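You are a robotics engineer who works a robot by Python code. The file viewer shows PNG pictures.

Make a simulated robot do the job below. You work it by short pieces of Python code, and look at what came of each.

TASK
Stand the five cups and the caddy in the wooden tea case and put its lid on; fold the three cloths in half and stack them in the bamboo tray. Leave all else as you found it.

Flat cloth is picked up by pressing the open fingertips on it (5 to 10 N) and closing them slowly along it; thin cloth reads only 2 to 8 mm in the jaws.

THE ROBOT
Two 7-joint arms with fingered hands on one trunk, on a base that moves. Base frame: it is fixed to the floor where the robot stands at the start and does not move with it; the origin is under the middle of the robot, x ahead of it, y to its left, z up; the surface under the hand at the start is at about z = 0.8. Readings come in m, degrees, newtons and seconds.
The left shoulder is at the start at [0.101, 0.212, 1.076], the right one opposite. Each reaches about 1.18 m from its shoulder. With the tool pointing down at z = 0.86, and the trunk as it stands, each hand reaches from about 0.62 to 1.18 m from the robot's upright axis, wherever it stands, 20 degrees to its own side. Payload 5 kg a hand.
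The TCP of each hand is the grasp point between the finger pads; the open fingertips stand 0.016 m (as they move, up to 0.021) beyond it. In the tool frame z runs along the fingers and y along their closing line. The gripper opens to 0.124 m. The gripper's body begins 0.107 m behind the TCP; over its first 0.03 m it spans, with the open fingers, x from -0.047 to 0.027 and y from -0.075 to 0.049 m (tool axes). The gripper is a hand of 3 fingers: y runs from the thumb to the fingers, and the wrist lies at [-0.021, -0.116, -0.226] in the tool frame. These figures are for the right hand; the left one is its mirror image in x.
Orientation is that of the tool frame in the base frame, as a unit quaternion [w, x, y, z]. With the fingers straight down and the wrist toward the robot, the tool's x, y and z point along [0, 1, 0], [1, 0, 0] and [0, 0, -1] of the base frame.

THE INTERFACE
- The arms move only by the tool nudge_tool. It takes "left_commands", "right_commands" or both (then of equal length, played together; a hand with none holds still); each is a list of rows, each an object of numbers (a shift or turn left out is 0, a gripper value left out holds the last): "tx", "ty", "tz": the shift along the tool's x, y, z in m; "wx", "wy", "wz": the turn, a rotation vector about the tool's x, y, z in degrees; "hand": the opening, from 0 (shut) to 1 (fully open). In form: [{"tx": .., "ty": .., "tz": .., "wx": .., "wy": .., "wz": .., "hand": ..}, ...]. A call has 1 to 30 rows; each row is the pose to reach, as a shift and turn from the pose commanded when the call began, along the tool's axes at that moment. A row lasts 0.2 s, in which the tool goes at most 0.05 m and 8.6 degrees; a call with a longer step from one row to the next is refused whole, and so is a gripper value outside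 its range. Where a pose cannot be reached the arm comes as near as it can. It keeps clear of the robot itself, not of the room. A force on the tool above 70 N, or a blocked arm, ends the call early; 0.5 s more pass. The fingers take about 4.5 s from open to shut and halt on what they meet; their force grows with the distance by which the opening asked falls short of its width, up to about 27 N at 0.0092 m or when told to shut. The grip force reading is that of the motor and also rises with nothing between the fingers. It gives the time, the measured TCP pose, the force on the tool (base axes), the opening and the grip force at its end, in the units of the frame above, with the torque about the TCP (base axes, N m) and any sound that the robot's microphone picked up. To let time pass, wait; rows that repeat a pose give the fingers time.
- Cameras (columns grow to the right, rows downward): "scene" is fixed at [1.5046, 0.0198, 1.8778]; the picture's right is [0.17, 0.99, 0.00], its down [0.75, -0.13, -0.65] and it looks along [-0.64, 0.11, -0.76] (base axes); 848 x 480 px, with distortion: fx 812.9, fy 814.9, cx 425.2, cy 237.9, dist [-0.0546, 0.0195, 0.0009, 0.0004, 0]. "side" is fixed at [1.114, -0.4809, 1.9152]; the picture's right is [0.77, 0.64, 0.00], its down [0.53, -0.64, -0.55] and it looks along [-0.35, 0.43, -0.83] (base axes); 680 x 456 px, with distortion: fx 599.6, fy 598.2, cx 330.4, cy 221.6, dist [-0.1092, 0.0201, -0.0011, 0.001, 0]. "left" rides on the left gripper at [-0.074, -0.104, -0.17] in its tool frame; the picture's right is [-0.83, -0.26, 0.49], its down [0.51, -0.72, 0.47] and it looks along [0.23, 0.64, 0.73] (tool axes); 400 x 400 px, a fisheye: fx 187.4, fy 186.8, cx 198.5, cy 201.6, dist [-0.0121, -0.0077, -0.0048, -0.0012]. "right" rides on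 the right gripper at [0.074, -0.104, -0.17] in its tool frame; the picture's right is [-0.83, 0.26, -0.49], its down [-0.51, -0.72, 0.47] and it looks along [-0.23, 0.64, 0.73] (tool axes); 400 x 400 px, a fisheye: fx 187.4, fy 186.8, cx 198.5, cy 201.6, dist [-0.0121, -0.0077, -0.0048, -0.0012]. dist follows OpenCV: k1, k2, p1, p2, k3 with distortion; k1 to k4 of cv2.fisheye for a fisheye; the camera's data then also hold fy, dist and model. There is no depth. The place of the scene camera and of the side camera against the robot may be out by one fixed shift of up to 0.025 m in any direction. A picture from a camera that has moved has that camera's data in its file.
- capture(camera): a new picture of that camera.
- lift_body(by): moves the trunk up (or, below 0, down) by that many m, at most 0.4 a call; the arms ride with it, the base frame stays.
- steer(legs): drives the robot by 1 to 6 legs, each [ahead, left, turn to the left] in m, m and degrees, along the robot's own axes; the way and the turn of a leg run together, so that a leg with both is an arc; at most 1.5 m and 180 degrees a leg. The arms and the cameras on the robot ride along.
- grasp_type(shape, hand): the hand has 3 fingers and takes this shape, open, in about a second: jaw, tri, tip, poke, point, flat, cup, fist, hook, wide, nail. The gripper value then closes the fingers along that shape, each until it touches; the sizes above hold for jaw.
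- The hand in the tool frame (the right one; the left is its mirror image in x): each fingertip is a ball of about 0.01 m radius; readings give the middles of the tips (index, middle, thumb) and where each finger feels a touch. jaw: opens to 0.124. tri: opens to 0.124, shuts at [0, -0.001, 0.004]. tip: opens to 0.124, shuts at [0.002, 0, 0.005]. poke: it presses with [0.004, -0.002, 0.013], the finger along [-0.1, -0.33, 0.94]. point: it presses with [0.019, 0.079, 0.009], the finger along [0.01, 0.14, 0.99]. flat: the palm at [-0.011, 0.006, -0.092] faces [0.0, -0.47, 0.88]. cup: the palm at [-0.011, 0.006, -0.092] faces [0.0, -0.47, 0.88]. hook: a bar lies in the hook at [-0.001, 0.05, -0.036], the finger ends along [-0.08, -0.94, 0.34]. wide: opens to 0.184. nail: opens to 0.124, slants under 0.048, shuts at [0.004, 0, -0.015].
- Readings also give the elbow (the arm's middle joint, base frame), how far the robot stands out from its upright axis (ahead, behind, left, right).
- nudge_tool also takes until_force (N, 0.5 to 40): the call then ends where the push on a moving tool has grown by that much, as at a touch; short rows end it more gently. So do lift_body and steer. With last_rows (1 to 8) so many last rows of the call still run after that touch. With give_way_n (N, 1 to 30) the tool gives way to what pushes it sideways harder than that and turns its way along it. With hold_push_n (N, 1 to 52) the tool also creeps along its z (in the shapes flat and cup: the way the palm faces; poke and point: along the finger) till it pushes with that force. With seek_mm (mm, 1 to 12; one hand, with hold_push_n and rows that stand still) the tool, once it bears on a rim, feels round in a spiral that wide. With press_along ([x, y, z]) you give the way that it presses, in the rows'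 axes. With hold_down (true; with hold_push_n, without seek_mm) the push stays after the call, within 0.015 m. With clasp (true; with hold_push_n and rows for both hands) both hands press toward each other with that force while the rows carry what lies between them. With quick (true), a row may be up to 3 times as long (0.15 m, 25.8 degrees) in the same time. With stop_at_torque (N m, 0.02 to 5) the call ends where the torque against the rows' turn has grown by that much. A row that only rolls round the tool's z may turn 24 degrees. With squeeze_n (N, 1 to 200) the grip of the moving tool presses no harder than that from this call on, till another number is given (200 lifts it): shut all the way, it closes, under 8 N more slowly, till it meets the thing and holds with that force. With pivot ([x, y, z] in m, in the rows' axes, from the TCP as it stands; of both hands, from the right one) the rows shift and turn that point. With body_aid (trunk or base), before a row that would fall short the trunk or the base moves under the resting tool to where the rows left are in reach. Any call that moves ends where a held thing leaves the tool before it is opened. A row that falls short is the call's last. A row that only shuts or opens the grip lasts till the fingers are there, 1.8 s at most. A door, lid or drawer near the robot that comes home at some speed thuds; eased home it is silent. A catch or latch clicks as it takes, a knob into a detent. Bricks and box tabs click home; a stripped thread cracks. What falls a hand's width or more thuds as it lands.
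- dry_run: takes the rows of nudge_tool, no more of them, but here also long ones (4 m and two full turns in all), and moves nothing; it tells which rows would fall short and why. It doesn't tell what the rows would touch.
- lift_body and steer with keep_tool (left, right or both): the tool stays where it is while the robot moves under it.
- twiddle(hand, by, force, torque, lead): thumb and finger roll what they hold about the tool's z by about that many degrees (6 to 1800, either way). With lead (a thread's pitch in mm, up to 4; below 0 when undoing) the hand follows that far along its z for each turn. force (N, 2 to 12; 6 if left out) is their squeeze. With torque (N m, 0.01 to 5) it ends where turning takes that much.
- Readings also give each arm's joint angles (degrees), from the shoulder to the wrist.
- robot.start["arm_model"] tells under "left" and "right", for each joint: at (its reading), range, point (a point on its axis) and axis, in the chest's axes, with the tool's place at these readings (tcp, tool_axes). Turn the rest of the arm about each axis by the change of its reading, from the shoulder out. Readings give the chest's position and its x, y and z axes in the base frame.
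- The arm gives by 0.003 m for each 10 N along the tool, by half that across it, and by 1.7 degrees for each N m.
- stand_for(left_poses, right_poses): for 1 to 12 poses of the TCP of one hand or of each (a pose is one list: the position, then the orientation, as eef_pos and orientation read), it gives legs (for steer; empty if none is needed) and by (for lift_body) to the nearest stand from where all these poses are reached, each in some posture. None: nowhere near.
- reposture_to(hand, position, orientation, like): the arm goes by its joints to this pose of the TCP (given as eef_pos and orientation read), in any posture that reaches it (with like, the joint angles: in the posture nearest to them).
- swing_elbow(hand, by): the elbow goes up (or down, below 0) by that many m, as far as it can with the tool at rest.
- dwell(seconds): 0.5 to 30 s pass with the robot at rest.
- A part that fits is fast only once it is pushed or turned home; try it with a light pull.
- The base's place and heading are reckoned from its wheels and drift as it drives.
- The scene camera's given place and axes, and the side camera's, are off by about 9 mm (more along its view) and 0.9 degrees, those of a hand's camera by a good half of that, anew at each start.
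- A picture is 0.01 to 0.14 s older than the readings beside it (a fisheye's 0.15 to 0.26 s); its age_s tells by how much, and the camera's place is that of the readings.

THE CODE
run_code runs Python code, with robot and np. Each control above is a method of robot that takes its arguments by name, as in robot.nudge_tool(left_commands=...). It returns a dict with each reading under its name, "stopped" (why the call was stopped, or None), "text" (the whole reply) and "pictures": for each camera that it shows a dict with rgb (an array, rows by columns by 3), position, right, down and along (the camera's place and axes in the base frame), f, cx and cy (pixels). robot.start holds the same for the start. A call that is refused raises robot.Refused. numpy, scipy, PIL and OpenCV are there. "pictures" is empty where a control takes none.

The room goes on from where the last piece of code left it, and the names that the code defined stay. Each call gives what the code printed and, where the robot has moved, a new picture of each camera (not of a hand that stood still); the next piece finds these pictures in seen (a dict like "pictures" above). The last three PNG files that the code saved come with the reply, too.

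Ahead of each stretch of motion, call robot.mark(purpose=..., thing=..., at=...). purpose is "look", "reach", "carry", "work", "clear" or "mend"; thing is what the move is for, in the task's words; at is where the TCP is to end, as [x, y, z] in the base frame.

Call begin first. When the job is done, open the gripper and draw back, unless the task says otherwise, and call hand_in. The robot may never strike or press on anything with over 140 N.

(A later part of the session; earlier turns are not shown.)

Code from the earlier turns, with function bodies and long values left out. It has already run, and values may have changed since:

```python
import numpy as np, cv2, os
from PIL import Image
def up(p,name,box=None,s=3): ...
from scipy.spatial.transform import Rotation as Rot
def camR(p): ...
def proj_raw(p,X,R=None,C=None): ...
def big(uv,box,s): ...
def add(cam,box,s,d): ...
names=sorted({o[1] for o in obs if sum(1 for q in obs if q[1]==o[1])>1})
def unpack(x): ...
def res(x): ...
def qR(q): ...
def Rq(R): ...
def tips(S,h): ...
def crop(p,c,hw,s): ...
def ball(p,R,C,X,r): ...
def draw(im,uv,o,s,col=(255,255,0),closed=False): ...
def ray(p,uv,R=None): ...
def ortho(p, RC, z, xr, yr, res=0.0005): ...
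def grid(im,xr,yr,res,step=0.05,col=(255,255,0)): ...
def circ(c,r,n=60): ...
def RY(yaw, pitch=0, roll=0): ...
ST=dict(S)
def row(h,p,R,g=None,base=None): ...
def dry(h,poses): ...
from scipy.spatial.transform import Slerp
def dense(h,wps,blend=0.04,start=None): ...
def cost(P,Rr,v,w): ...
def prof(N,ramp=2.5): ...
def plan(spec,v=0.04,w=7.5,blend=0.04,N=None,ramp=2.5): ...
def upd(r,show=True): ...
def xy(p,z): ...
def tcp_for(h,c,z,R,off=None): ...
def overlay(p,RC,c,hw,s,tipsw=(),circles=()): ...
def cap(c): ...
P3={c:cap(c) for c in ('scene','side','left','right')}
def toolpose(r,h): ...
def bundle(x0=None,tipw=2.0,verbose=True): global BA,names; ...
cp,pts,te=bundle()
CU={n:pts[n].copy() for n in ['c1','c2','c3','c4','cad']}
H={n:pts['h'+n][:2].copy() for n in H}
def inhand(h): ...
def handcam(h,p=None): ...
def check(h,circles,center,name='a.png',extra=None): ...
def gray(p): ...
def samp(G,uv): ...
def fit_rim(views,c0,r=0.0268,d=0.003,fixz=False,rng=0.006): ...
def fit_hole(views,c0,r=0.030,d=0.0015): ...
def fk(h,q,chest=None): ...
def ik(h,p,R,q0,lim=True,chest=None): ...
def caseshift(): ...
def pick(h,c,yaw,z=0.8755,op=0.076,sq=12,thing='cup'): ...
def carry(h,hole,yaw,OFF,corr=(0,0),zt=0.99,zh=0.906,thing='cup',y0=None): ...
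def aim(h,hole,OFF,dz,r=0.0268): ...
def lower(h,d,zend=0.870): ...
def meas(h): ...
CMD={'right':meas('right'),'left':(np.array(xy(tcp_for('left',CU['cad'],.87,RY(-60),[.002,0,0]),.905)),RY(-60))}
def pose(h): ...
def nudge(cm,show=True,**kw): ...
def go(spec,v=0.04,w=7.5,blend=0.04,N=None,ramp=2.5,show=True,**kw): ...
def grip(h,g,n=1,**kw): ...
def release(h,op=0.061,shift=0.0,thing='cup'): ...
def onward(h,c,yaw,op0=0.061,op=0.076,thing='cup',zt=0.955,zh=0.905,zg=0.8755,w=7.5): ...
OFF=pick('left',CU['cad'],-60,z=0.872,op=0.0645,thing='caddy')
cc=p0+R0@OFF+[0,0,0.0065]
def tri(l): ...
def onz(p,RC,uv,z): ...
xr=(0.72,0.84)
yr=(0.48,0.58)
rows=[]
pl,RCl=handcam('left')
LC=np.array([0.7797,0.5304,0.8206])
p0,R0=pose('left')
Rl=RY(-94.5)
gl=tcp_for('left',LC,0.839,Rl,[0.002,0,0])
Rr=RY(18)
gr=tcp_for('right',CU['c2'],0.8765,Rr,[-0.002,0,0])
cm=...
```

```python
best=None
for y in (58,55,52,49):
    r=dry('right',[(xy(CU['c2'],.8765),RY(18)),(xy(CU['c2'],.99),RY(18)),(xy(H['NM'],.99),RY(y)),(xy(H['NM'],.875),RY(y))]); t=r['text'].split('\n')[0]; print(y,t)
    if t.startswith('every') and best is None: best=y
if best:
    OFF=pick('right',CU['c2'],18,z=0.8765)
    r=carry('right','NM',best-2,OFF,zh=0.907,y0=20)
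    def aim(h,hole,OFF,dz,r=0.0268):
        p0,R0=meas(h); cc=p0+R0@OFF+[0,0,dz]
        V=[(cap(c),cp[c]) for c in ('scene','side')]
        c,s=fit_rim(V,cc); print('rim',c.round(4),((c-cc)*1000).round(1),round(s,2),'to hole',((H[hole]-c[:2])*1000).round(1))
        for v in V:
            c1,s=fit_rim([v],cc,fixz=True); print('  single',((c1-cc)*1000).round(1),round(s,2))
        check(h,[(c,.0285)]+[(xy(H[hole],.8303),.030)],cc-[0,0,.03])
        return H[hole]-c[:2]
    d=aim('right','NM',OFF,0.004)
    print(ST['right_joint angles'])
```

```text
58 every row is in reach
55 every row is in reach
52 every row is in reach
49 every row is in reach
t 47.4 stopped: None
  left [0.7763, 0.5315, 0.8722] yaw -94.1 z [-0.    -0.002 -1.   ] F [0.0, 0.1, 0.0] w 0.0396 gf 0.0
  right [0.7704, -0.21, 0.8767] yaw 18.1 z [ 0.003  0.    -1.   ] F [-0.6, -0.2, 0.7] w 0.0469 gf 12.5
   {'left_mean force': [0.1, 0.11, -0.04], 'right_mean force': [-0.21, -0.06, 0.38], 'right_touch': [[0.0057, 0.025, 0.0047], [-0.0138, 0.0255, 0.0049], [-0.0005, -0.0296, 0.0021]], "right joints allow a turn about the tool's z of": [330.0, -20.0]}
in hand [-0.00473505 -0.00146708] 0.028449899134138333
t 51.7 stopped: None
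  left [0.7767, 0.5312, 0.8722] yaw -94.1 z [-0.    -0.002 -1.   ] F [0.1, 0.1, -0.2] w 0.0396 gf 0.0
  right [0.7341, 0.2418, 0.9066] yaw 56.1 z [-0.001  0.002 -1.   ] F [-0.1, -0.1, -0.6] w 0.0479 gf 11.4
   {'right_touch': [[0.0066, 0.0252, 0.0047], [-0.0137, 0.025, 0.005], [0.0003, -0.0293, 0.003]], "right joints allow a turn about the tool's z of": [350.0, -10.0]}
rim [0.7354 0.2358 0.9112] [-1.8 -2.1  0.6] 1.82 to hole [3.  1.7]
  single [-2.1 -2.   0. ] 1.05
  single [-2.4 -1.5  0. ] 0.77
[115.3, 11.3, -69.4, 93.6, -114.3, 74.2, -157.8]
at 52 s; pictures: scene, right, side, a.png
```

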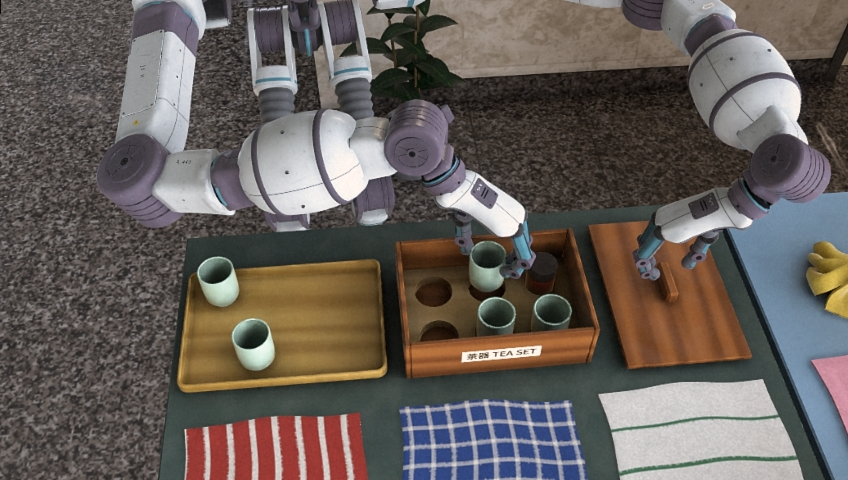

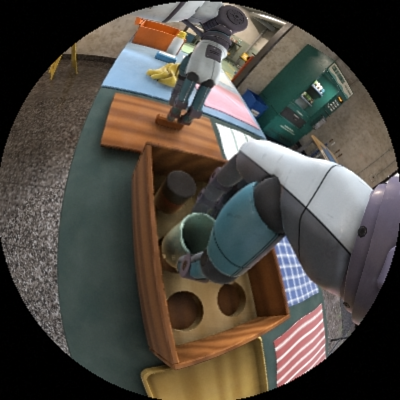

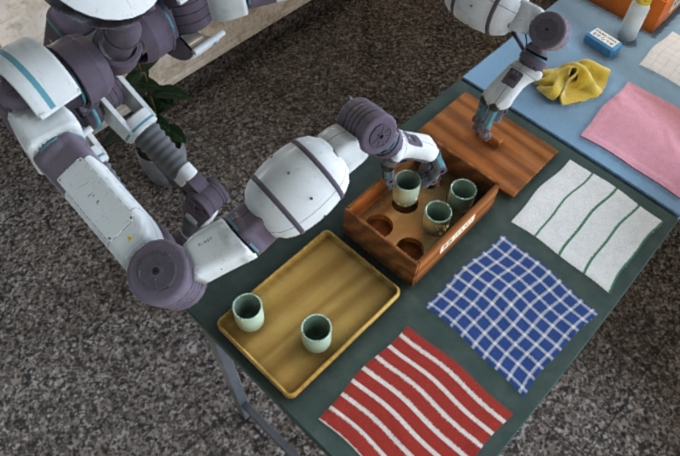

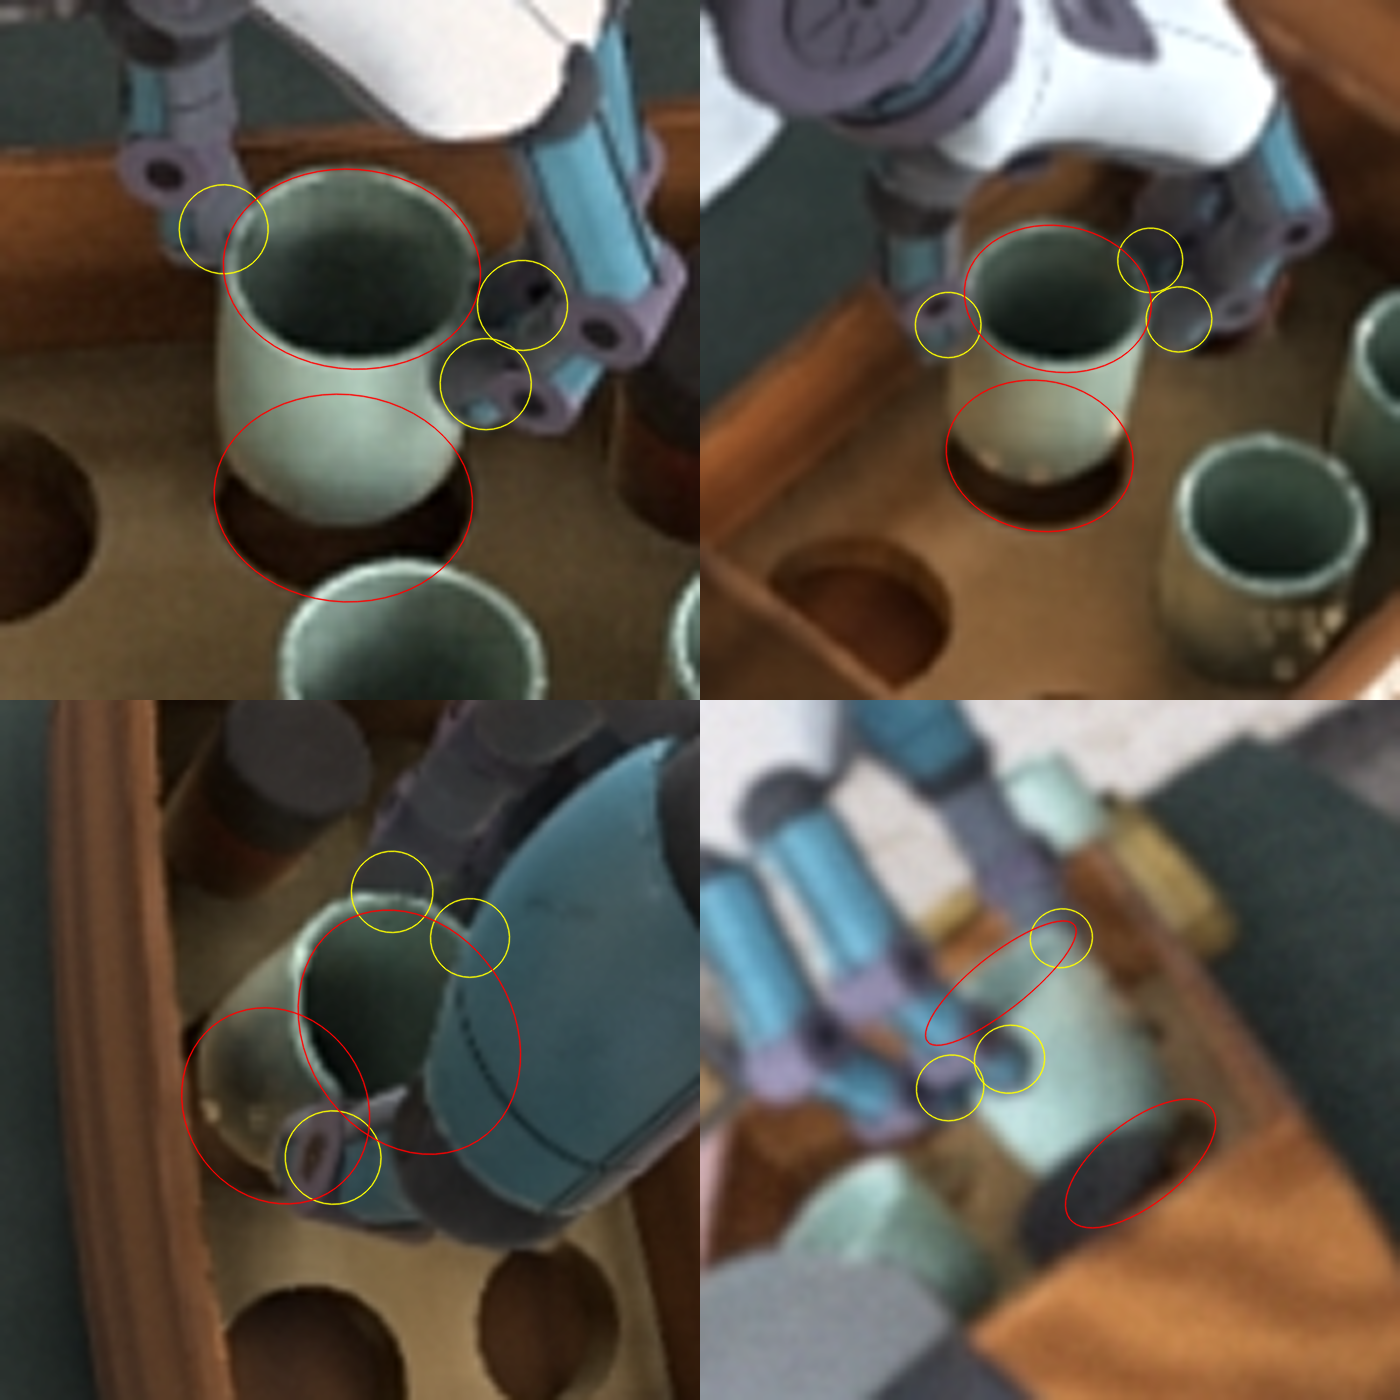

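```python
def lower(h,d,zend=0.871):
    p0,R0=pose(h); g=meas(h)[0]+[d[0],d[1],0]
    return go({h:([(xy(g,p0[2]-.008),R0),(xy(g,zend),R0)],None)},v=0.006,blend=.004,ramp=1,until_force=2.5)
r=lower('right',d)
if r['stopped'] and ST['right_eef_pos'][2]<0.880:
    release('right',0.060)
    print(dry('right',[(xy(CU['c1'],.955),RY(15)),(xy(CU['c1'],.876),RY(15)),(xy(CU['c1'],.99),RY(18)),(xy(H['NR'],.99),RY(39))])['text'].split('\n')[0])
    onward('right',CU['c1'],15,op0=0.060)
    V=[(cap(c),cp[c]) for c in ('scene','side')]
    c_,s=fit_rim(V,xy(H['NM'],.882)); print('NM cup',c_.round(4),s)
    check('right',[(CU['c1'],.0285)],CU['c1'])
```

```text
t 53.9 stopped: stopped in row 7 (right hand): the force on the tool changed by as much as was asked; the commanded pose now lies on the row's line, as far along as the tool got
  left [0.7766, 0.5311, 0.8724] yaw -94.1 z [-0.    -0.002 -1.   ] F [-0.1, 0.2, -0.2] w 0.0396 gf 0.0
  right [0.737, 0.2438, 0.8777] yaw 56.1 z [-0.001  0.002 -1.   ] F [-0.1, 0.3, -0.1] w 0.0479 gf 11.8
   {'right_touch': [[0.0061, 0.0253, 0.0039], [-0.014, 0.0255, 0.0041], [-0.0011, -0.0294, 0.0033]], "right joints allow a turn about the tool's z of": [350.0, -10.0], 'stopped in row 7 (right hand)': "the force on the tool changed by as much as was asked; the commanded pose now lies on the row's line, as far along as the tool got"}
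t 55.1 stopped: None
  left [0.7767, 0.5311, 0.8723] yaw -94.1 z [-0.    -0.002 -1.   ] F [0.0, 0.4, -0.2] w 0.0396 gf 0.0
  right [0.7372, 0.2438, 0.8777] yaw 56.1 z [-0.001  0.002 -1.   ] F [-0.1, -0.1, 0.4] w 0.0597 gf 0.0
   {'left_mean force': [-0.01, 0.27, -0.22], 'right_mean force': [-0.17, 0.14, 0.37], "right joints allow a turn about the tool's z of": [350.0, -10.0]}
every row is in reach
t 58.8 stopped: None
  left [0.7765, 0.5307, 0.8726] yaw -94.1 z [-0.    -0.002 -1.   ] F [0.0, 0.2, 0.0] w 0.0396 gf 0.0
  right [0.6664, -0.1878, 0.9056] yaw 15.0 z [-0.002  0.001 -1.   ] F [-0.1, -0.2, 0.3] w 0.0742 gf 0.0
   {"right joints allow a turn about the tool's z of": [320.0, -30.0]}
NM cup [0.738  0.2386 0.8813] 2.692816324672769
at 59 s; pictures: scene, right, side, a.png
```

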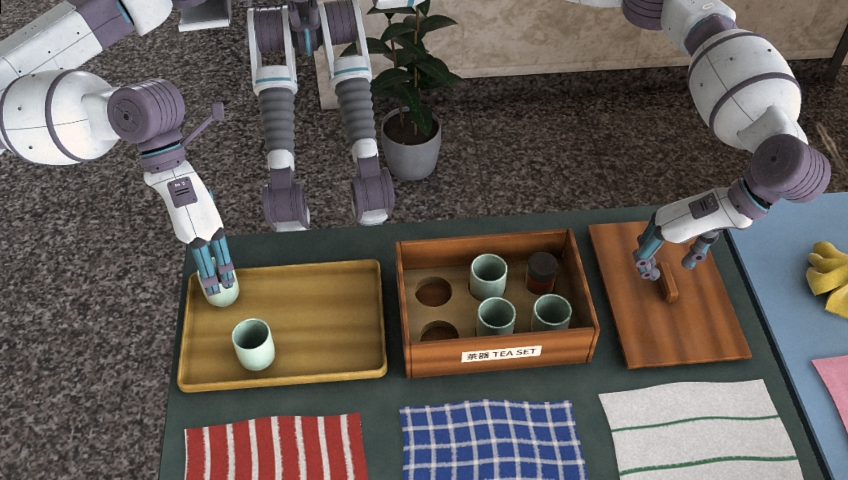

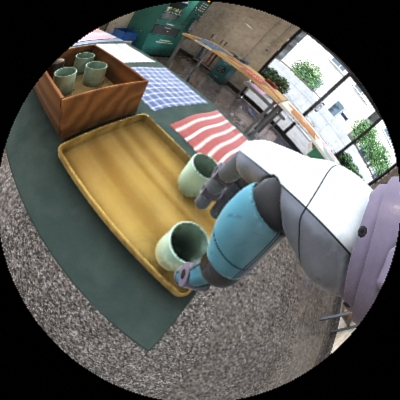

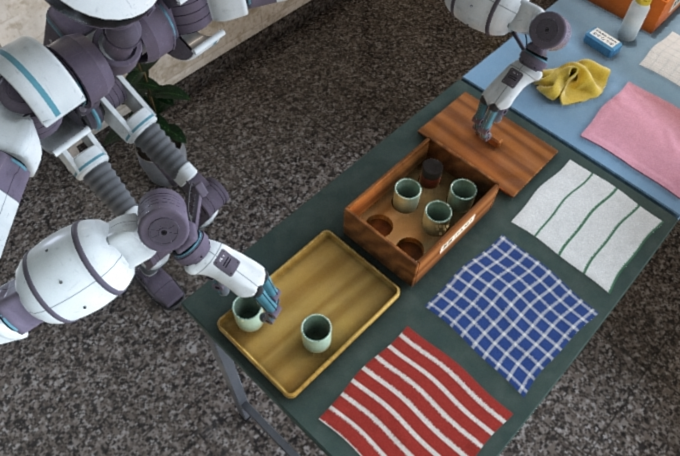

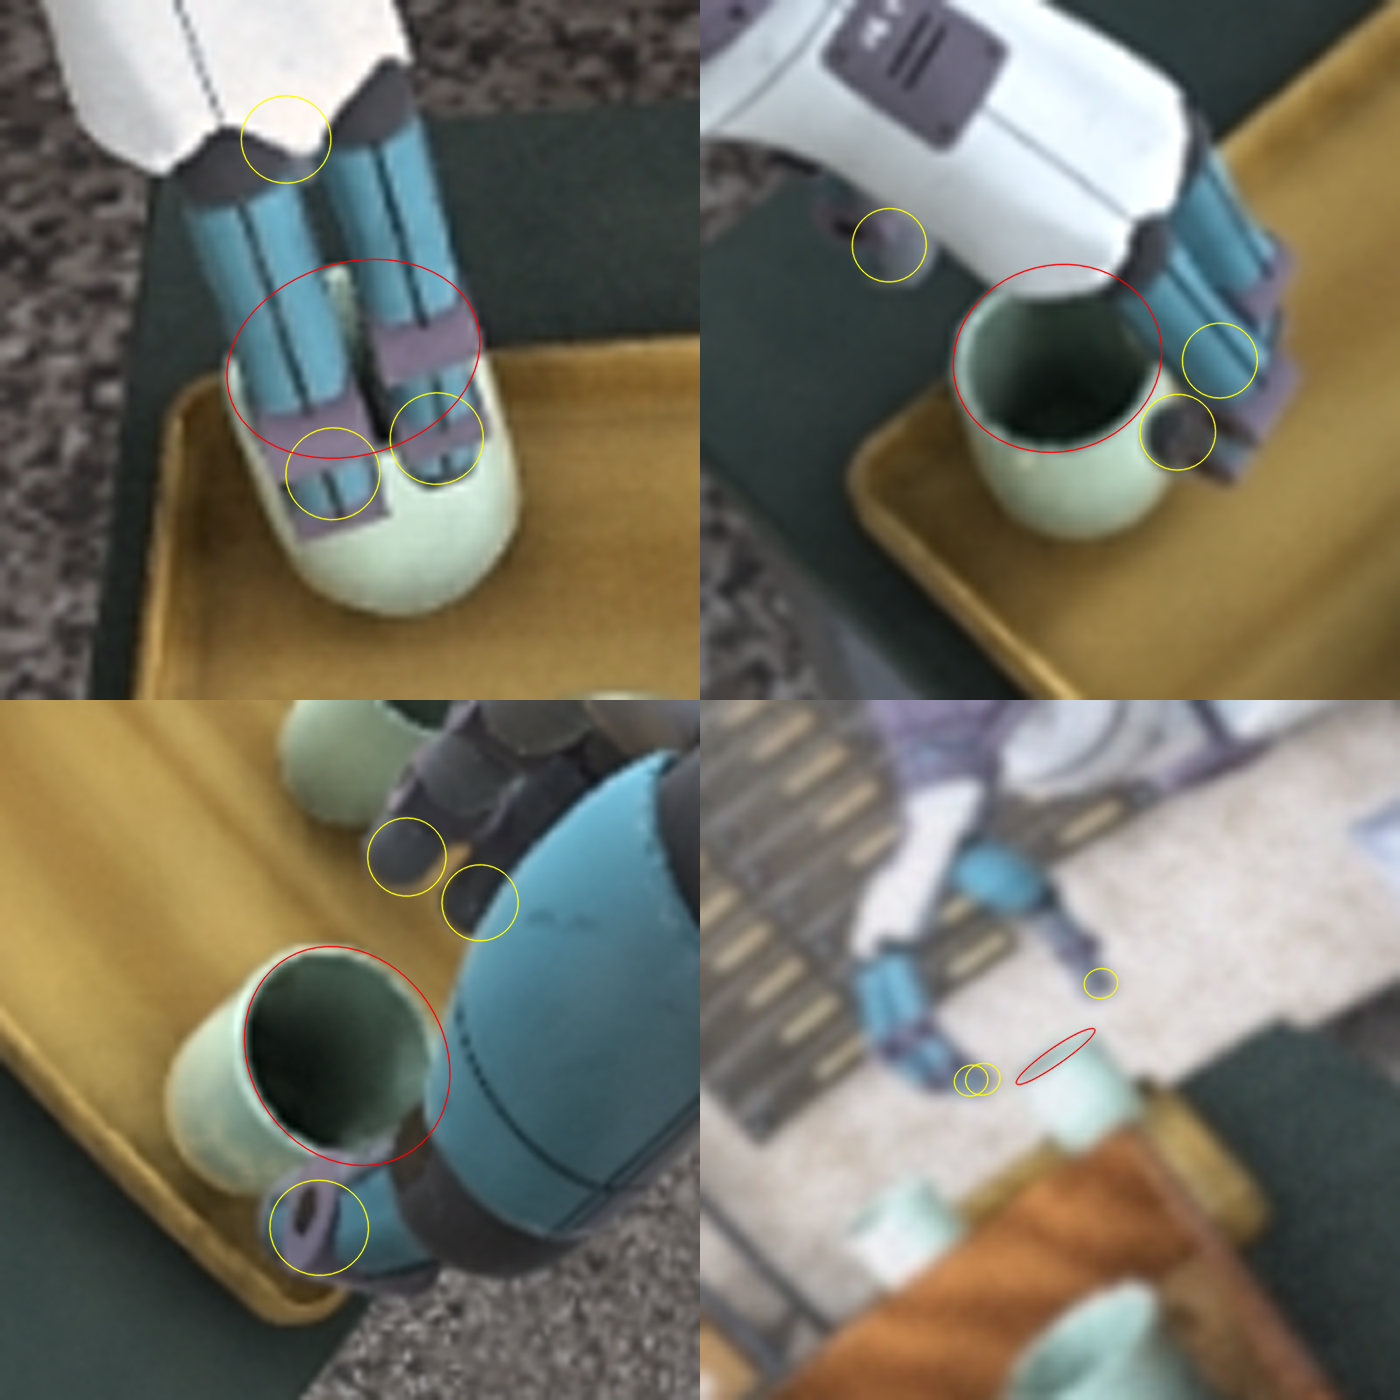

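```python
OFF=pick('right',CU['c1'],15,z=0.877,op=0.0742)
r=carry('right','NR',45,OFF,corr=(0.0015,0.0015),zh=0.907,y0=17)
d=aim('right','NR',OFF,0.0035)
```

```text
t 61.6 stopped: None
  left [0.7768, 0.5308, 0.8722] yaw -94.1 z [-0.    -0.002 -1.   ] F [0.0, 0.3, -0.1] w 0.0396 gf 0.0
  right [0.667, -0.1875, 0.8775] yaw 15.0 z [-0.003 -0.    -1.   ] F [-0.3, 0.0, 0.4] w 0.0469 gf 11.8
   {'left_mean force': [0.08, 0.26, -0.08], 'right_mean force': [-0.11, 0.03, 0.38], 'right_touch': [[0.0045, 0.0263, 0.0049], [-0.0127, 0.0254, 0.0048], [0.0011, -0.0293, 0.003]], "right joints allow a turn about the tool's z of": [320.0, -30.0]}
in hand [-0.00268645 -0.0011645 ] 0.02838914763069172
t 65.4 stopped: None
  left [0.7768, 0.5308, 0.8722] yaw -94.1 z [-0.    -0.002 -1.   ] F [0.1, 0.4, -0.1] w 0.0396 gf 0.0
  right [0.7316, 0.1546, 0.9071] yaw 44.9 z [-0.004 -0.    -1.   ] F [-0.1, 0.0, -0.8] w 0.0465 gf 11.9
   {'right_touch': [[0.005, 0.0274, 0.005], [-0.0127, 0.025, 0.0044], [0.0009, -0.0292, 0.0034]], "right joints allow a turn about the tool's z of": [340.0, -20.0]}
rim [0.7327 0.1505 0.9099] [ 0.  -1.4 -0.7] 1.97 to hole [-0.5  0.2]
  single [ 0.8 -1.5  0. ] 1.08
  single [-0.  -1.6  0. ] 0.92
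at 65 s; pictures: scene, right, side, a.png
```

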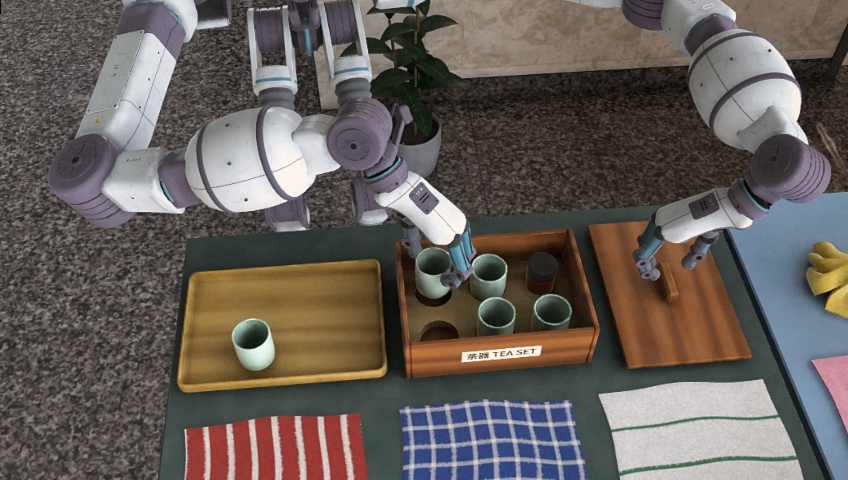

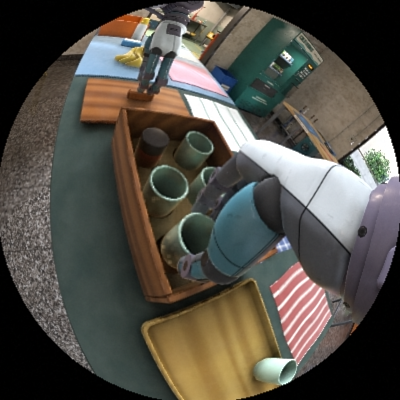

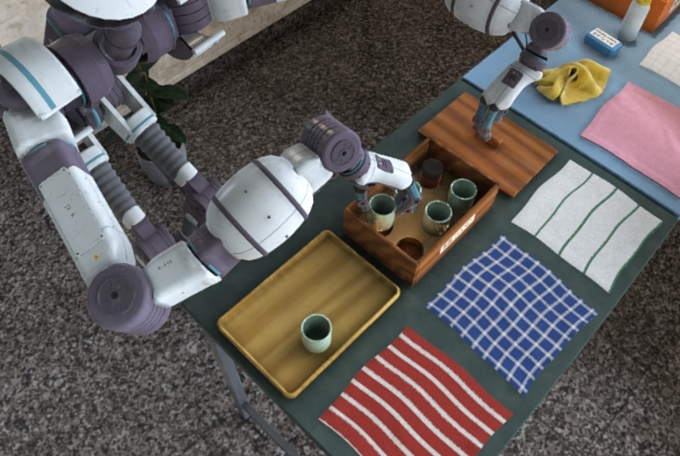

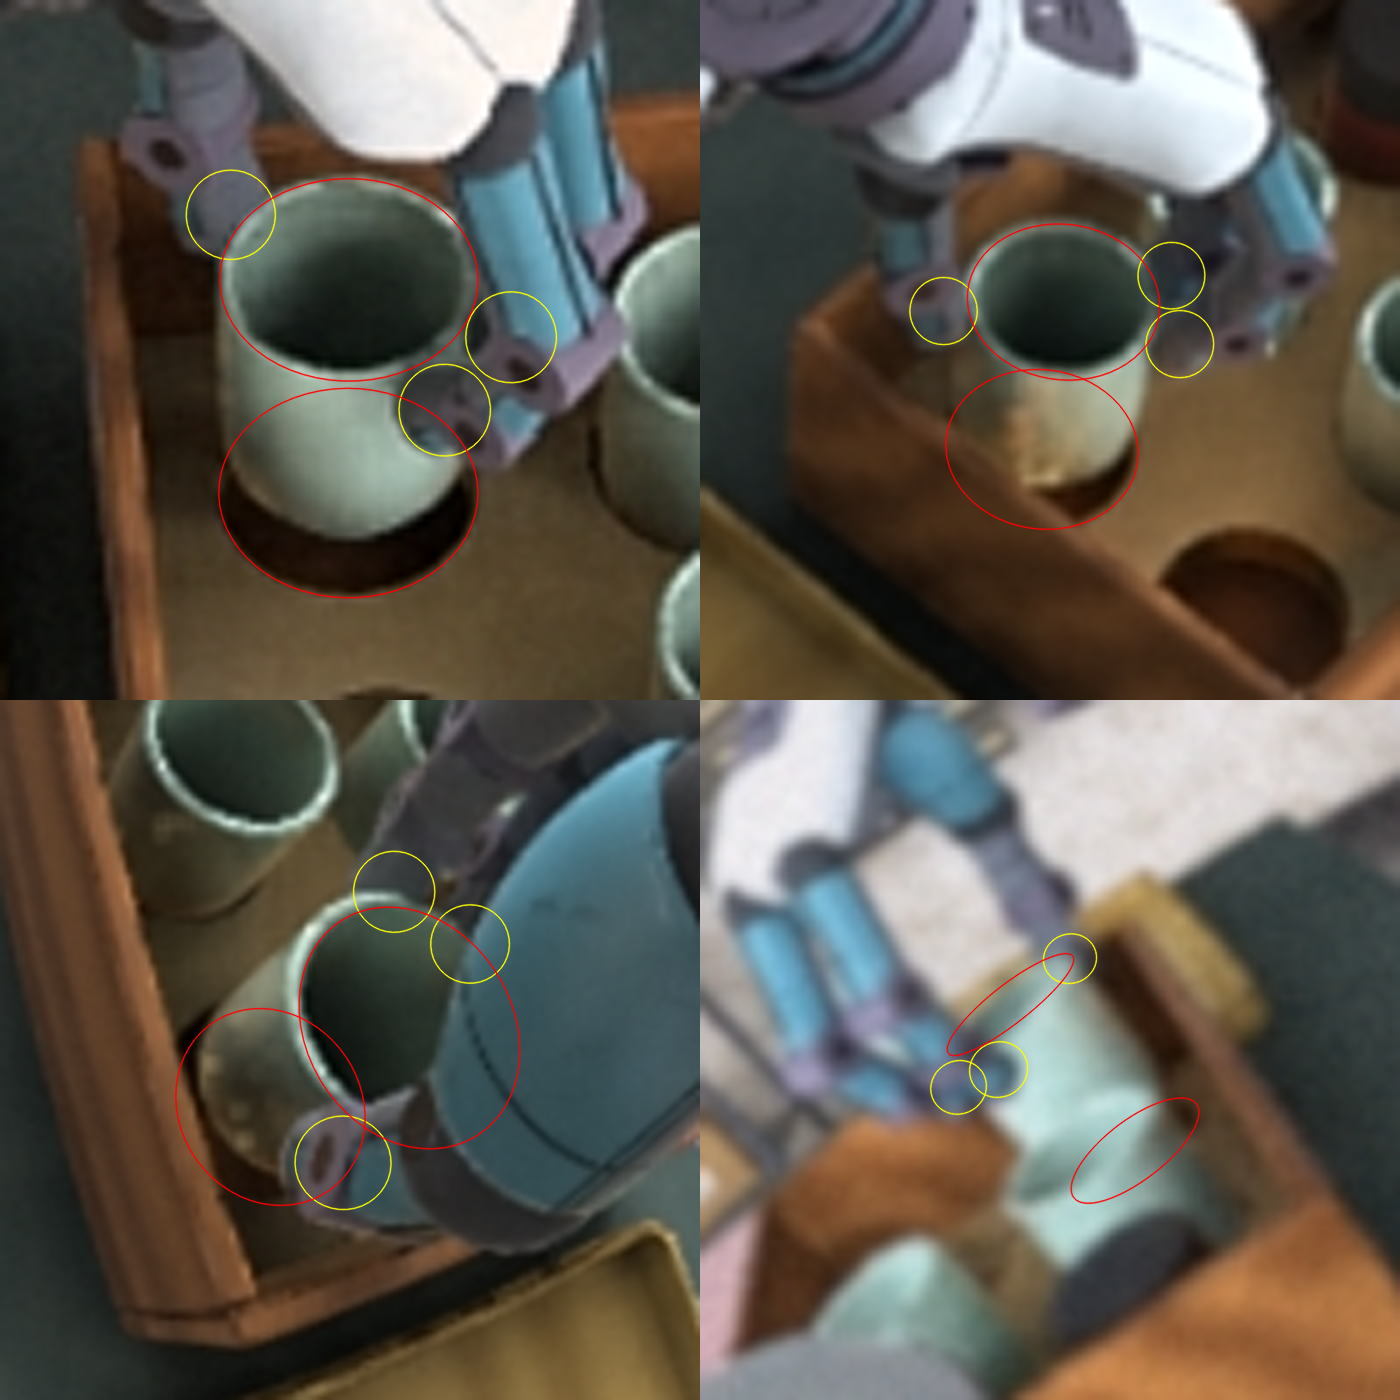

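```python
r=lower('right',d)
if r['stopped'] and ST['right_eef_pos'][2]<0.881:
    release('right',0.059)
p0,R0=pose('right')
g=tcp_for('right',CU['c3'],0.877,RY(-125),[-0.003,0,0])
ps=[(xy(p0,.96),R0),(xy((p0+g)/2,.96),RY(-40)),(xy(g,.96),RY(-125)),(g,RY(-125)),(xy(g,.99),RY(-130)),([.81,0.0,.99],RY(-180)),(xy(H['FR'],.99),RY(-226)),(xy(H['FR'],.877),RY(-226))]
rows=[row('right',p,R) for p,R in ps]
print(robot.dry_run(right_commands=rows)['text'])
print(ST['right_joint angles'])
```

```text
t 67.4 stopped: stopped in row 7 (right hand): the force on the tool changed by as much as was asked; the commanded pose now lies on the row's line, as far along as the tool got
  left [0.7768, 0.5307, 0.8721] yaw -94.1 z [-0.    -0.002 -1.   ] F [0.0, 0.2, 0.1] w 0.0396 gf 0.0
  right [0.7307, 0.1545, 0.8787] yaw 44.9 z [-0.002  0.001 -1.   ] F [0.0, -0.1, 0.5] w 0.0469 gf 11.9
   {'right_touch': [[0.0047, 0.0255, 0.0043], [-0.0133, 0.0252, 0.0054], [0.0004, -0.0289, 0.0028]], "right joints allow a turn about the tool's z of": [340.0, -20.0], 'stopped in row 7 (right hand)': "the force on the tool changed by as much as was asked; the commanded pose now lies on the row's line, as far along as the tool got"}
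t 68.8 stopped: None
  left [0.7768, 0.5308, 0.8722] yaw -94.1 z [-0.    -0.002 -1.   ] F [0.1, 0.3, 0.1] w 0.0396 gf 0.0
  right [0.7306, 0.1548, 0.8784] yaw 44.9 z [-0.002  0.001 -1.   ] F [-0.1, 0.1, 0.2] w 0.0591 gf 0.0
   {'left_mean force': [0.07, 0.34, 0.02], 'right_mean force': [-0.1, -0.11, 0.65], "right joints allow a turn about the tool's z of": [340.0, -20.0]}
right hand would fall short: row 6, 7, 8 (row 6: joint 7 at its end (1 is at the shoulder); short by 0.059 m and 131.0 degrees; another posture of the arm reaches the last pose; with body_aid the robot looks for a place from which the rows are in reach)
right fingertips at the last pose, as now bent (base frame): [[0.786, 0.166, 0.872], [0.804, 0.183, 0.872], [0.849, 0.115, 0.873]]
[112.6, 20.9, -70.1, 103.7, -119.8, 76.2, -146.5]
at 69 s; pictures: scene, right, side
```

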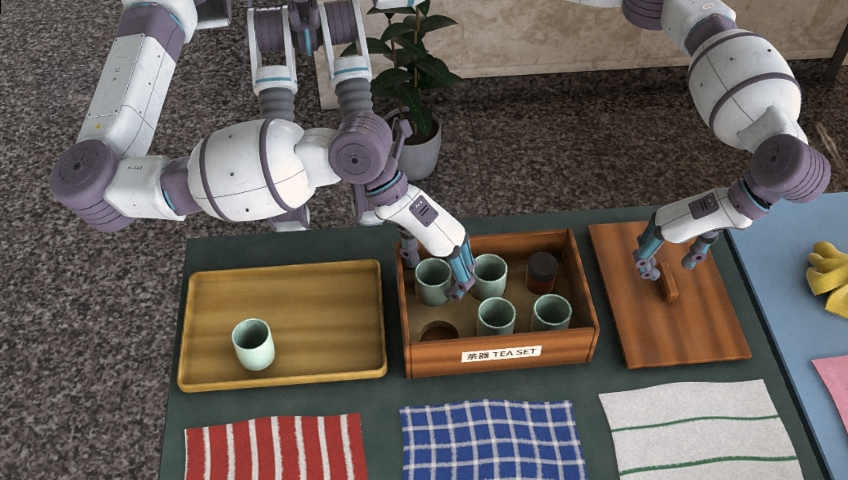

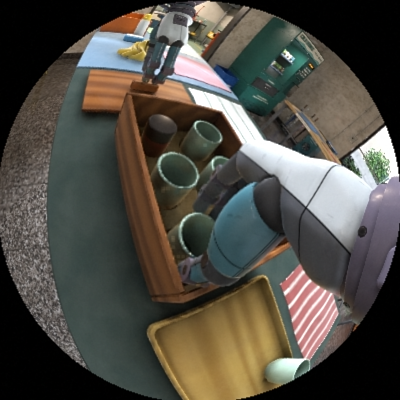

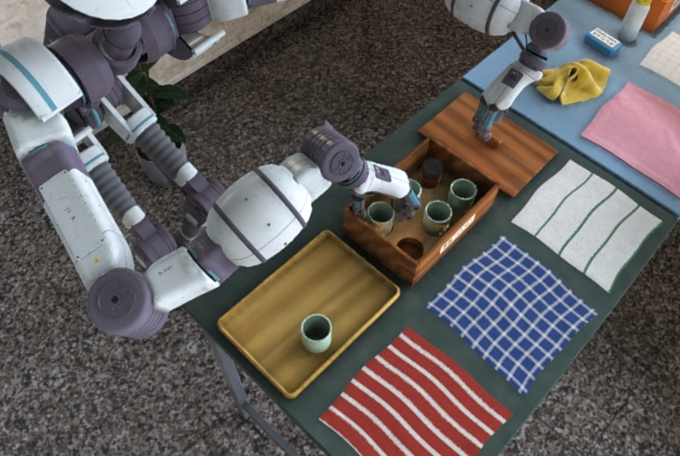

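```python
def unwrap(rows):
    prev=np.zeros(3)
    for rw in rows:
        w=np.array([rw['wx'],rw['wy'],rw['wz']]); n=np.linalg.norm(w)
        if n>1e-6:
            w2=w-w/n*360
            if np.linalg.norm(w2-prev)<np.linalg.norm(w-prev): w=w2
        rw['wx'],rw['wy'],rw['wz']=[round(float(a),5) for a in w]; prev=w
    return rows
print(robot.dry_run(right_commands=unwrap(rows))['text'])
# own model along the same way
q=np.array(ST['right_joint angles'])
for (pa,Ra),(pb,Rb) in zip([(p0,R0)]+ps[:-1],ps):
    sl=Slerp([0,1],Rot.from_matrix([Ra,Rb]))
    for t in np.linspace(0,1,6)[1:]:
        q,e=ik('right',np.array(pa)*(1-t)+np.array(pb)*t,sl(t).as_matrix(),q)
    print(np.round(pb,3),q.round(0),round(e,1),fk('right',q)[2][3].round(2))
```

```text
every row is in reach
right fingertips at the last pose, as now bent (base frame): [[0.786, 0.166, 0.872], [0.804, 0.183, 0.872], [0.849, 0.115, 0.873]]
[0.731 0.154 0.96 ] [ 118.   20.  -67.  102. -114.   81. -147.] 0.0 [ 0.56 -0.34  1.02]
[0.766 0.008 0.96 ] [ 134.   22.  -86.  102. -116.  112.  -68.] 0.0 [ 0.55 -0.36  1.14]
[ 0.801 -0.138  0.96 ] [ 153.   17. -122.   74.  -64.  113.  -10.] 0.0 [ 0.53 -0.32  1.27]
[ 0.801 -0.138  0.877] [ 148.   17. -124.   76.  -66.  108.   -7.] 0.0 [ 0.54 -0.32  1.23]
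[ 0.801 -0.138  0.99 ] [ 157.   15. -127.   71.  -57.  113.   -9.] 0.0 [ 0.52 -0.3   1.3 ]
[0.81 0.   0.99] [ 153.    1. -135.   49.  -20.  111.   34.] 0.0 [ 0.54 -0.19  1.27]
[0.82  0.144 0.99 ] [ 152.   -4. -135.   46.   -3.   88.   77.] 0.0 [ 0.54 -0.15  1.26]
[0.82  0.144 0.877] [ 147.   -3. -137.   50.   -4.   80.   73.] 0.0 [ 0.56 -0.16  1.22]
at 69 s; pictures: scene, side
```

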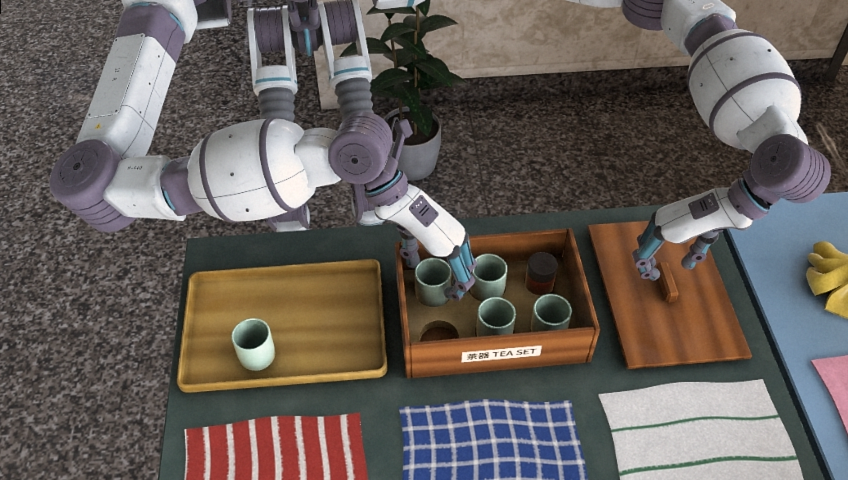

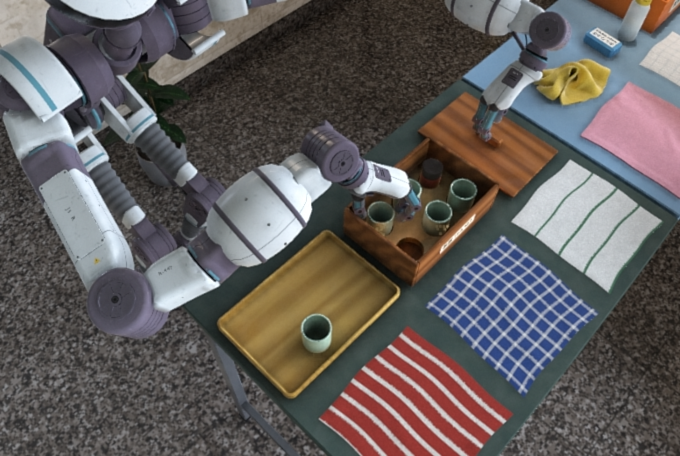

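```python
R=RY(140); g=tcp_for('right',CU['c3'],0.877,R,[-0.003,0,0])
q,e=ik('right',np.array(xy(g,.96)),R,np.array([120,25,-70,70,-70,95,105.])); print(q.round(0),e,fk('right',q)[2][3].round(2))
p0,R0=pose('right')
q0,_=ik('right',np.array([p0[0],p0[1]-.02,.97]),R0,np.array(ST['right_joint angles']))
for t in np.linspace(0,1,9):
    a,b,_=fk('right',q0*(1-t)+q*t); print(a.round(3),b[:,2].round(2))
robot.mark(purpose='clear',thing='cup',at=[p0[0],p0[1]-.02,.97])
cm=plan({'right':([(xy(p0,.945),R0),([p0[0],p0[1]-.02,.97],R0)],0.059)},v=0.035,blend=.015)
r=nudge(cm)
robot.mark(purpose='reach',thing='cup',at=g.tolist())
try:
    r=upd(robot.reposture_to(hand='right',position=[float(a) for a in xy(g,.96)],orientation=Rq(R),like=[float(a) for a in q]))
    CMD['right']=(np.array(xy(g,.96)),R) if np.linalg.norm(meas('right')[0]-xy(g,.96))<.003 else meas('right')
    print(ST['right_joint angles'])
except robot.Refused as e: print('refused',e)
check('right',[(CU['c3'],.0285)],CU['c3'])
```

```text
[130.  31. -82.  67. -54. 106.  86.] 0.003121183959434826 [ 0.53 -0.43  1.11]
[0.731 0.134 0.97 ] [-0.  0. -1.]
[0.734 0.127 0.961] [-0.3   0.21 -0.93]
[0.751 0.116 0.958] [-0.4   0.47 -0.79]
[0.778 0.094 0.955] [-0.29  0.69 -0.66]
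[0.807 0.059 0.95 ] [-0.06  0.79 -0.62]
[0.826 0.012 0.942] [ 0.18  0.71 -0.68]
[ 0.83  -0.042  0.938] [ 0.3   0.5  -0.81]
[ 0.819 -0.094  0.942] [ 0.24  0.23 -0.94]
[ 0.796 -0.139  0.96 ] [ 0.  0. -1.]
t 70.3 stopped: None
  left [0.7767, 0.531, 0.8721] yaw -94.1 z [-0.    -0.002 -1.   ] F [0.2, 0.4, 0.0] w 0.0396 gf 0.1
  right [0.7306, 0.1348, 0.9702] yaw 45.0 z [-0.001 -0.002 -1.   ] F [-0.3, 0.0, 0.1] w 0.0587 gf 0.0
   {"right joints allow a turn about the tool's z of": [330.0, -20.0]}
t 76.3 stopped: None
  left [0.7767, 0.531, 0.8722] yaw -94.1 z [-0.    -0.002 -1.   ] F [0.2, 0.3, -0.1] w 0.0396 gf 0.1
  right [0.7967, -0.1386, 0.9595] yaw 140.1 z [ 0.004  0.002 -1.   ] F [0.0, 0.3, 0.2] w 0.0587 gf 0.0
[131.3, 31.1, -84.5, 67.5, -52.0, 105.0, 84.4]
at 76 s; pictures: scene, right, side, a.png
```

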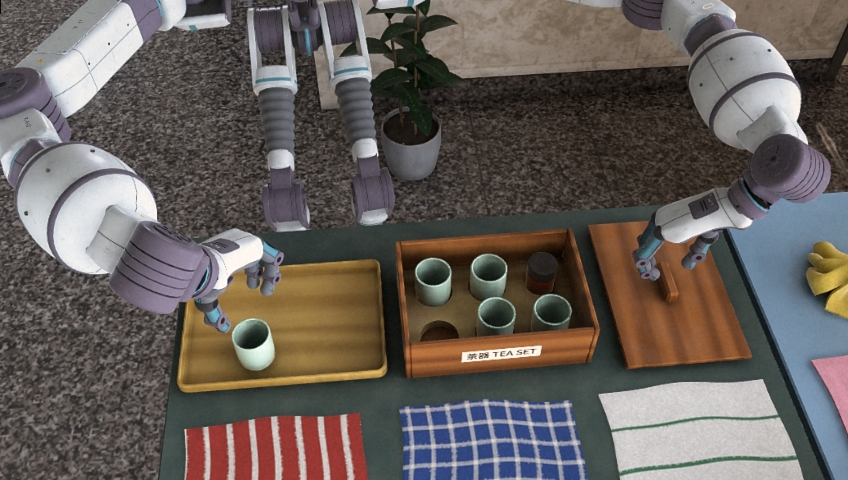

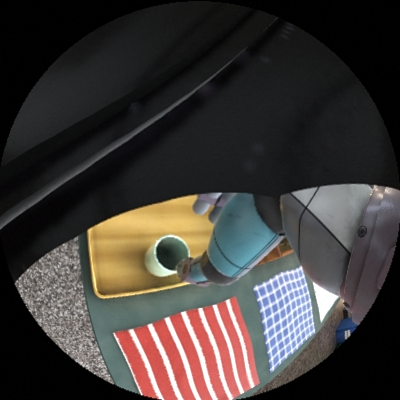

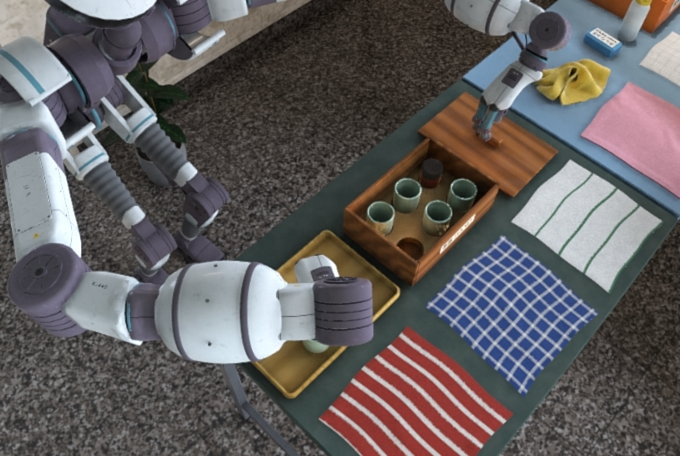

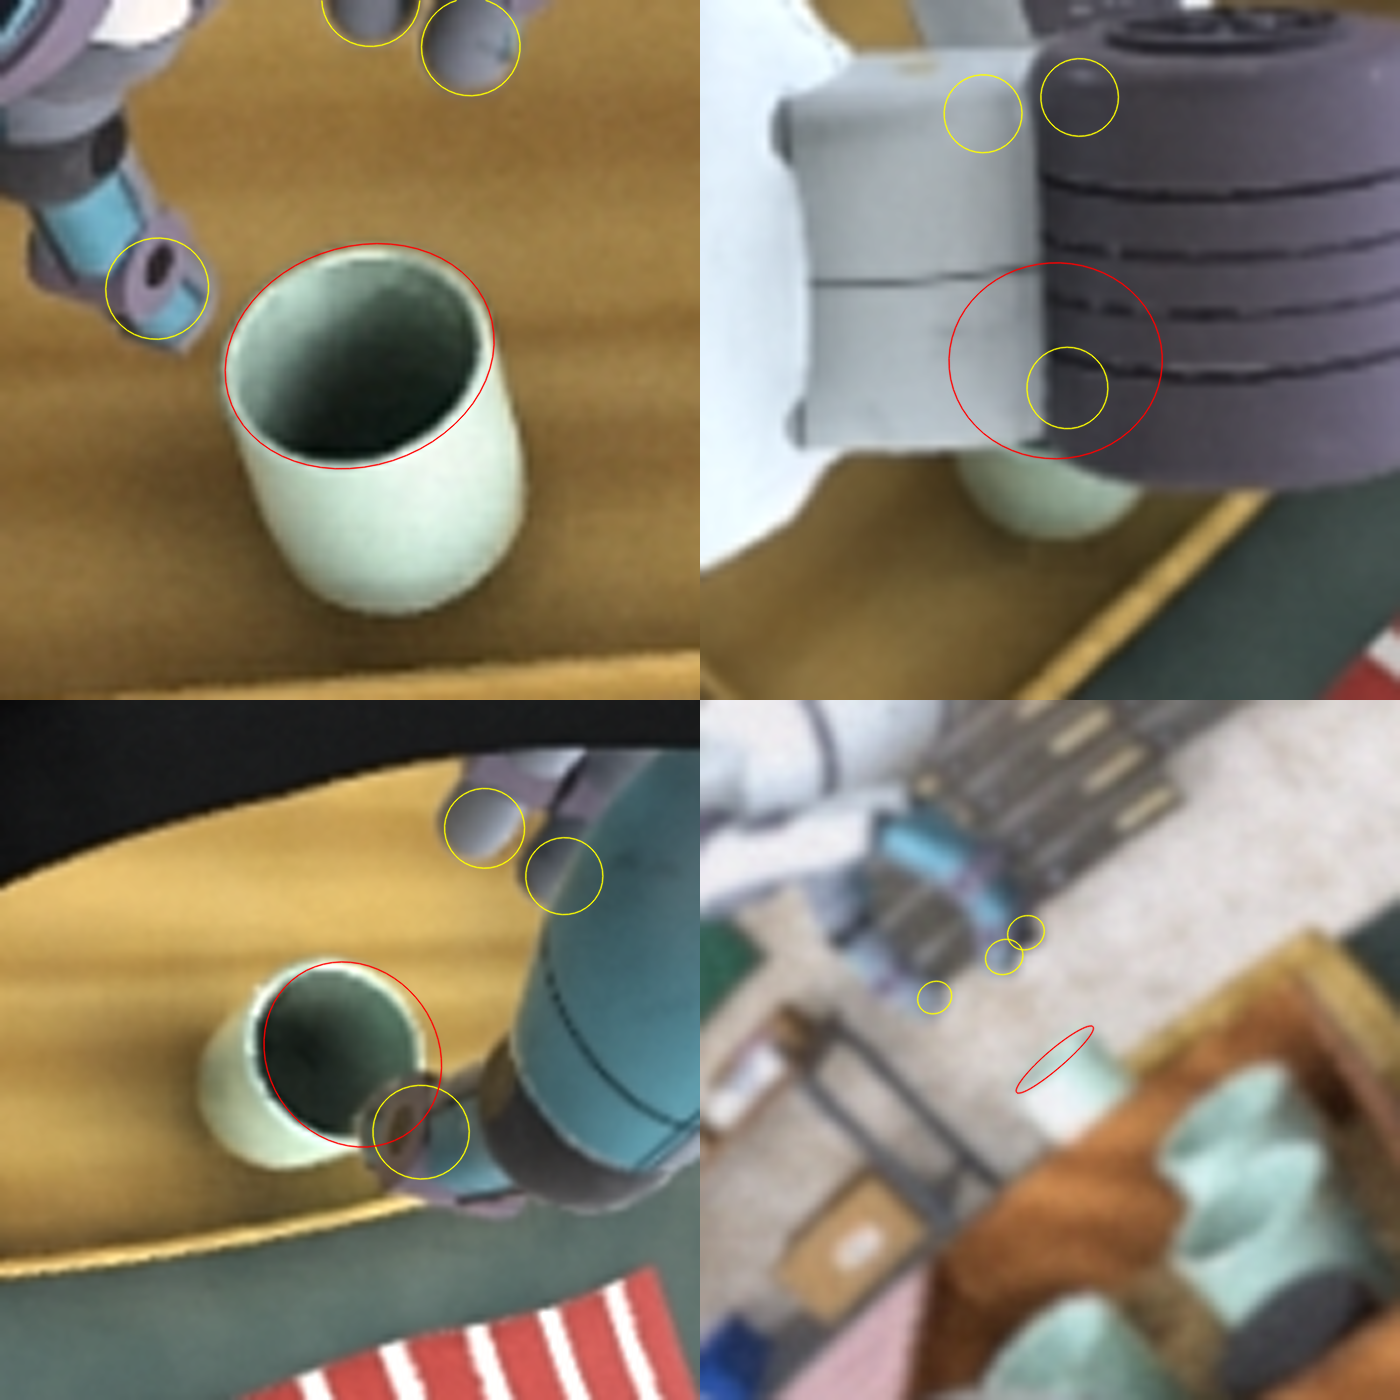

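```python
R=RY(137); g=tcp_for('right',CU['c3']+[-.0025,-.003,0],0.877,R,[-0.003,0,0])
print(dry('right',[(g,R),(xy(g,.99),R),(xy(H['FR'],.99),RY(134)),(xy(H['FR'],.876),RY(134))])['text'].split('\n')[0])
robot.mark(purpose='reach',thing='cup',at=g.tolist())
go({'right':([(xy(g,.92),R),(g,R)],0.076)},v=0.016,blend=.015,ramp=2)
r=grip('right',0.0,squeeze_n=12)
c,rr=inhand('right'); print(c,rr); OFF=[c[0],c[1],0]
if 0.026<rr<0.031:
    r=carry('right','FR',134,OFF,corr=(-0.0015,-0.0015),zh=0.907)
    d=aim('right','FR',OFF,0.0035)
```

```text
every row is in reach
t 78.1 stopped: None
  left [0.7768, 0.5309, 0.8722] yaw -94.1 z [-0.    -0.002 -1.   ] F [0.1, 0.3, -0.1] w 0.0396 gf 0.1
  right [0.7943, -0.1416, 0.8763] yaw 137.1 z [ 0.004  0.002 -1.   ] F [-0.2, 0.0, 0.3] w 0.0752 gf 0.0
   {"right joints allow a turn about the tool's z of": [80.0, -260.0]}
t 80.1 stopped: None
  left [0.7767, 0.5309, 0.8723] yaw -94.1 z [-0.    -0.002 -1.   ] F [0.1, 0.3, -0.1] w 0.0396 gf 0.1
  right [0.7942, -0.1417, 0.8767] yaw 137.1 z [ 0.004  0.002 -1.   ] F [-0.2, -0.3, 0.4] w 0.0465 gf 12.3
   {'left_mean force': [0.15, 0.3, -0.12], 'right_mean force': [-0.32, 0.0, 0.44], 'right_touch': [[0.0066, 0.0242, 0.0048], [-0.015, 0.0247, 0.0054], [-0.0011, -0.0302, 0.0028]], "right joints allow a turn about the tool's z of": [80.0, -260.0]}
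[-0.00481064 -0.00192984] 0.028512647988413947
t 83.3 stopped: None
  left [0.7768, 0.531, 0.8723] yaw -94.1 z [-0.    -0.002 -1.   ] F [0.1, -0.1, -0.2] w 0.0396 gf 0.1
  right [0.8135, 0.1403, 0.9066] yaw 134.0 z [-0.003 -0.003 -1.   ] F [-0.2, 0.1, -0.8] w 0.0462 gf 12.3
   {'right_touch': [[0.0067, 0.0232, 0.005], [-0.014, 0.0244, 0.005], [-0.0026, -0.03, 0.0036]], "right joints allow a turn about the tool's z of": [70.0, -40.0]}
rim [0.8238 0.1416 0.916 ] [ 5.5 -0.7  5.9] 0.76 to hole [-3.9  2.3]
  single [1.7 0.2 0. ] 0.81
  single [-2.6 -0.1  0. ] 0.13
at 83 s; pictures: scene, right, side, a.png
```

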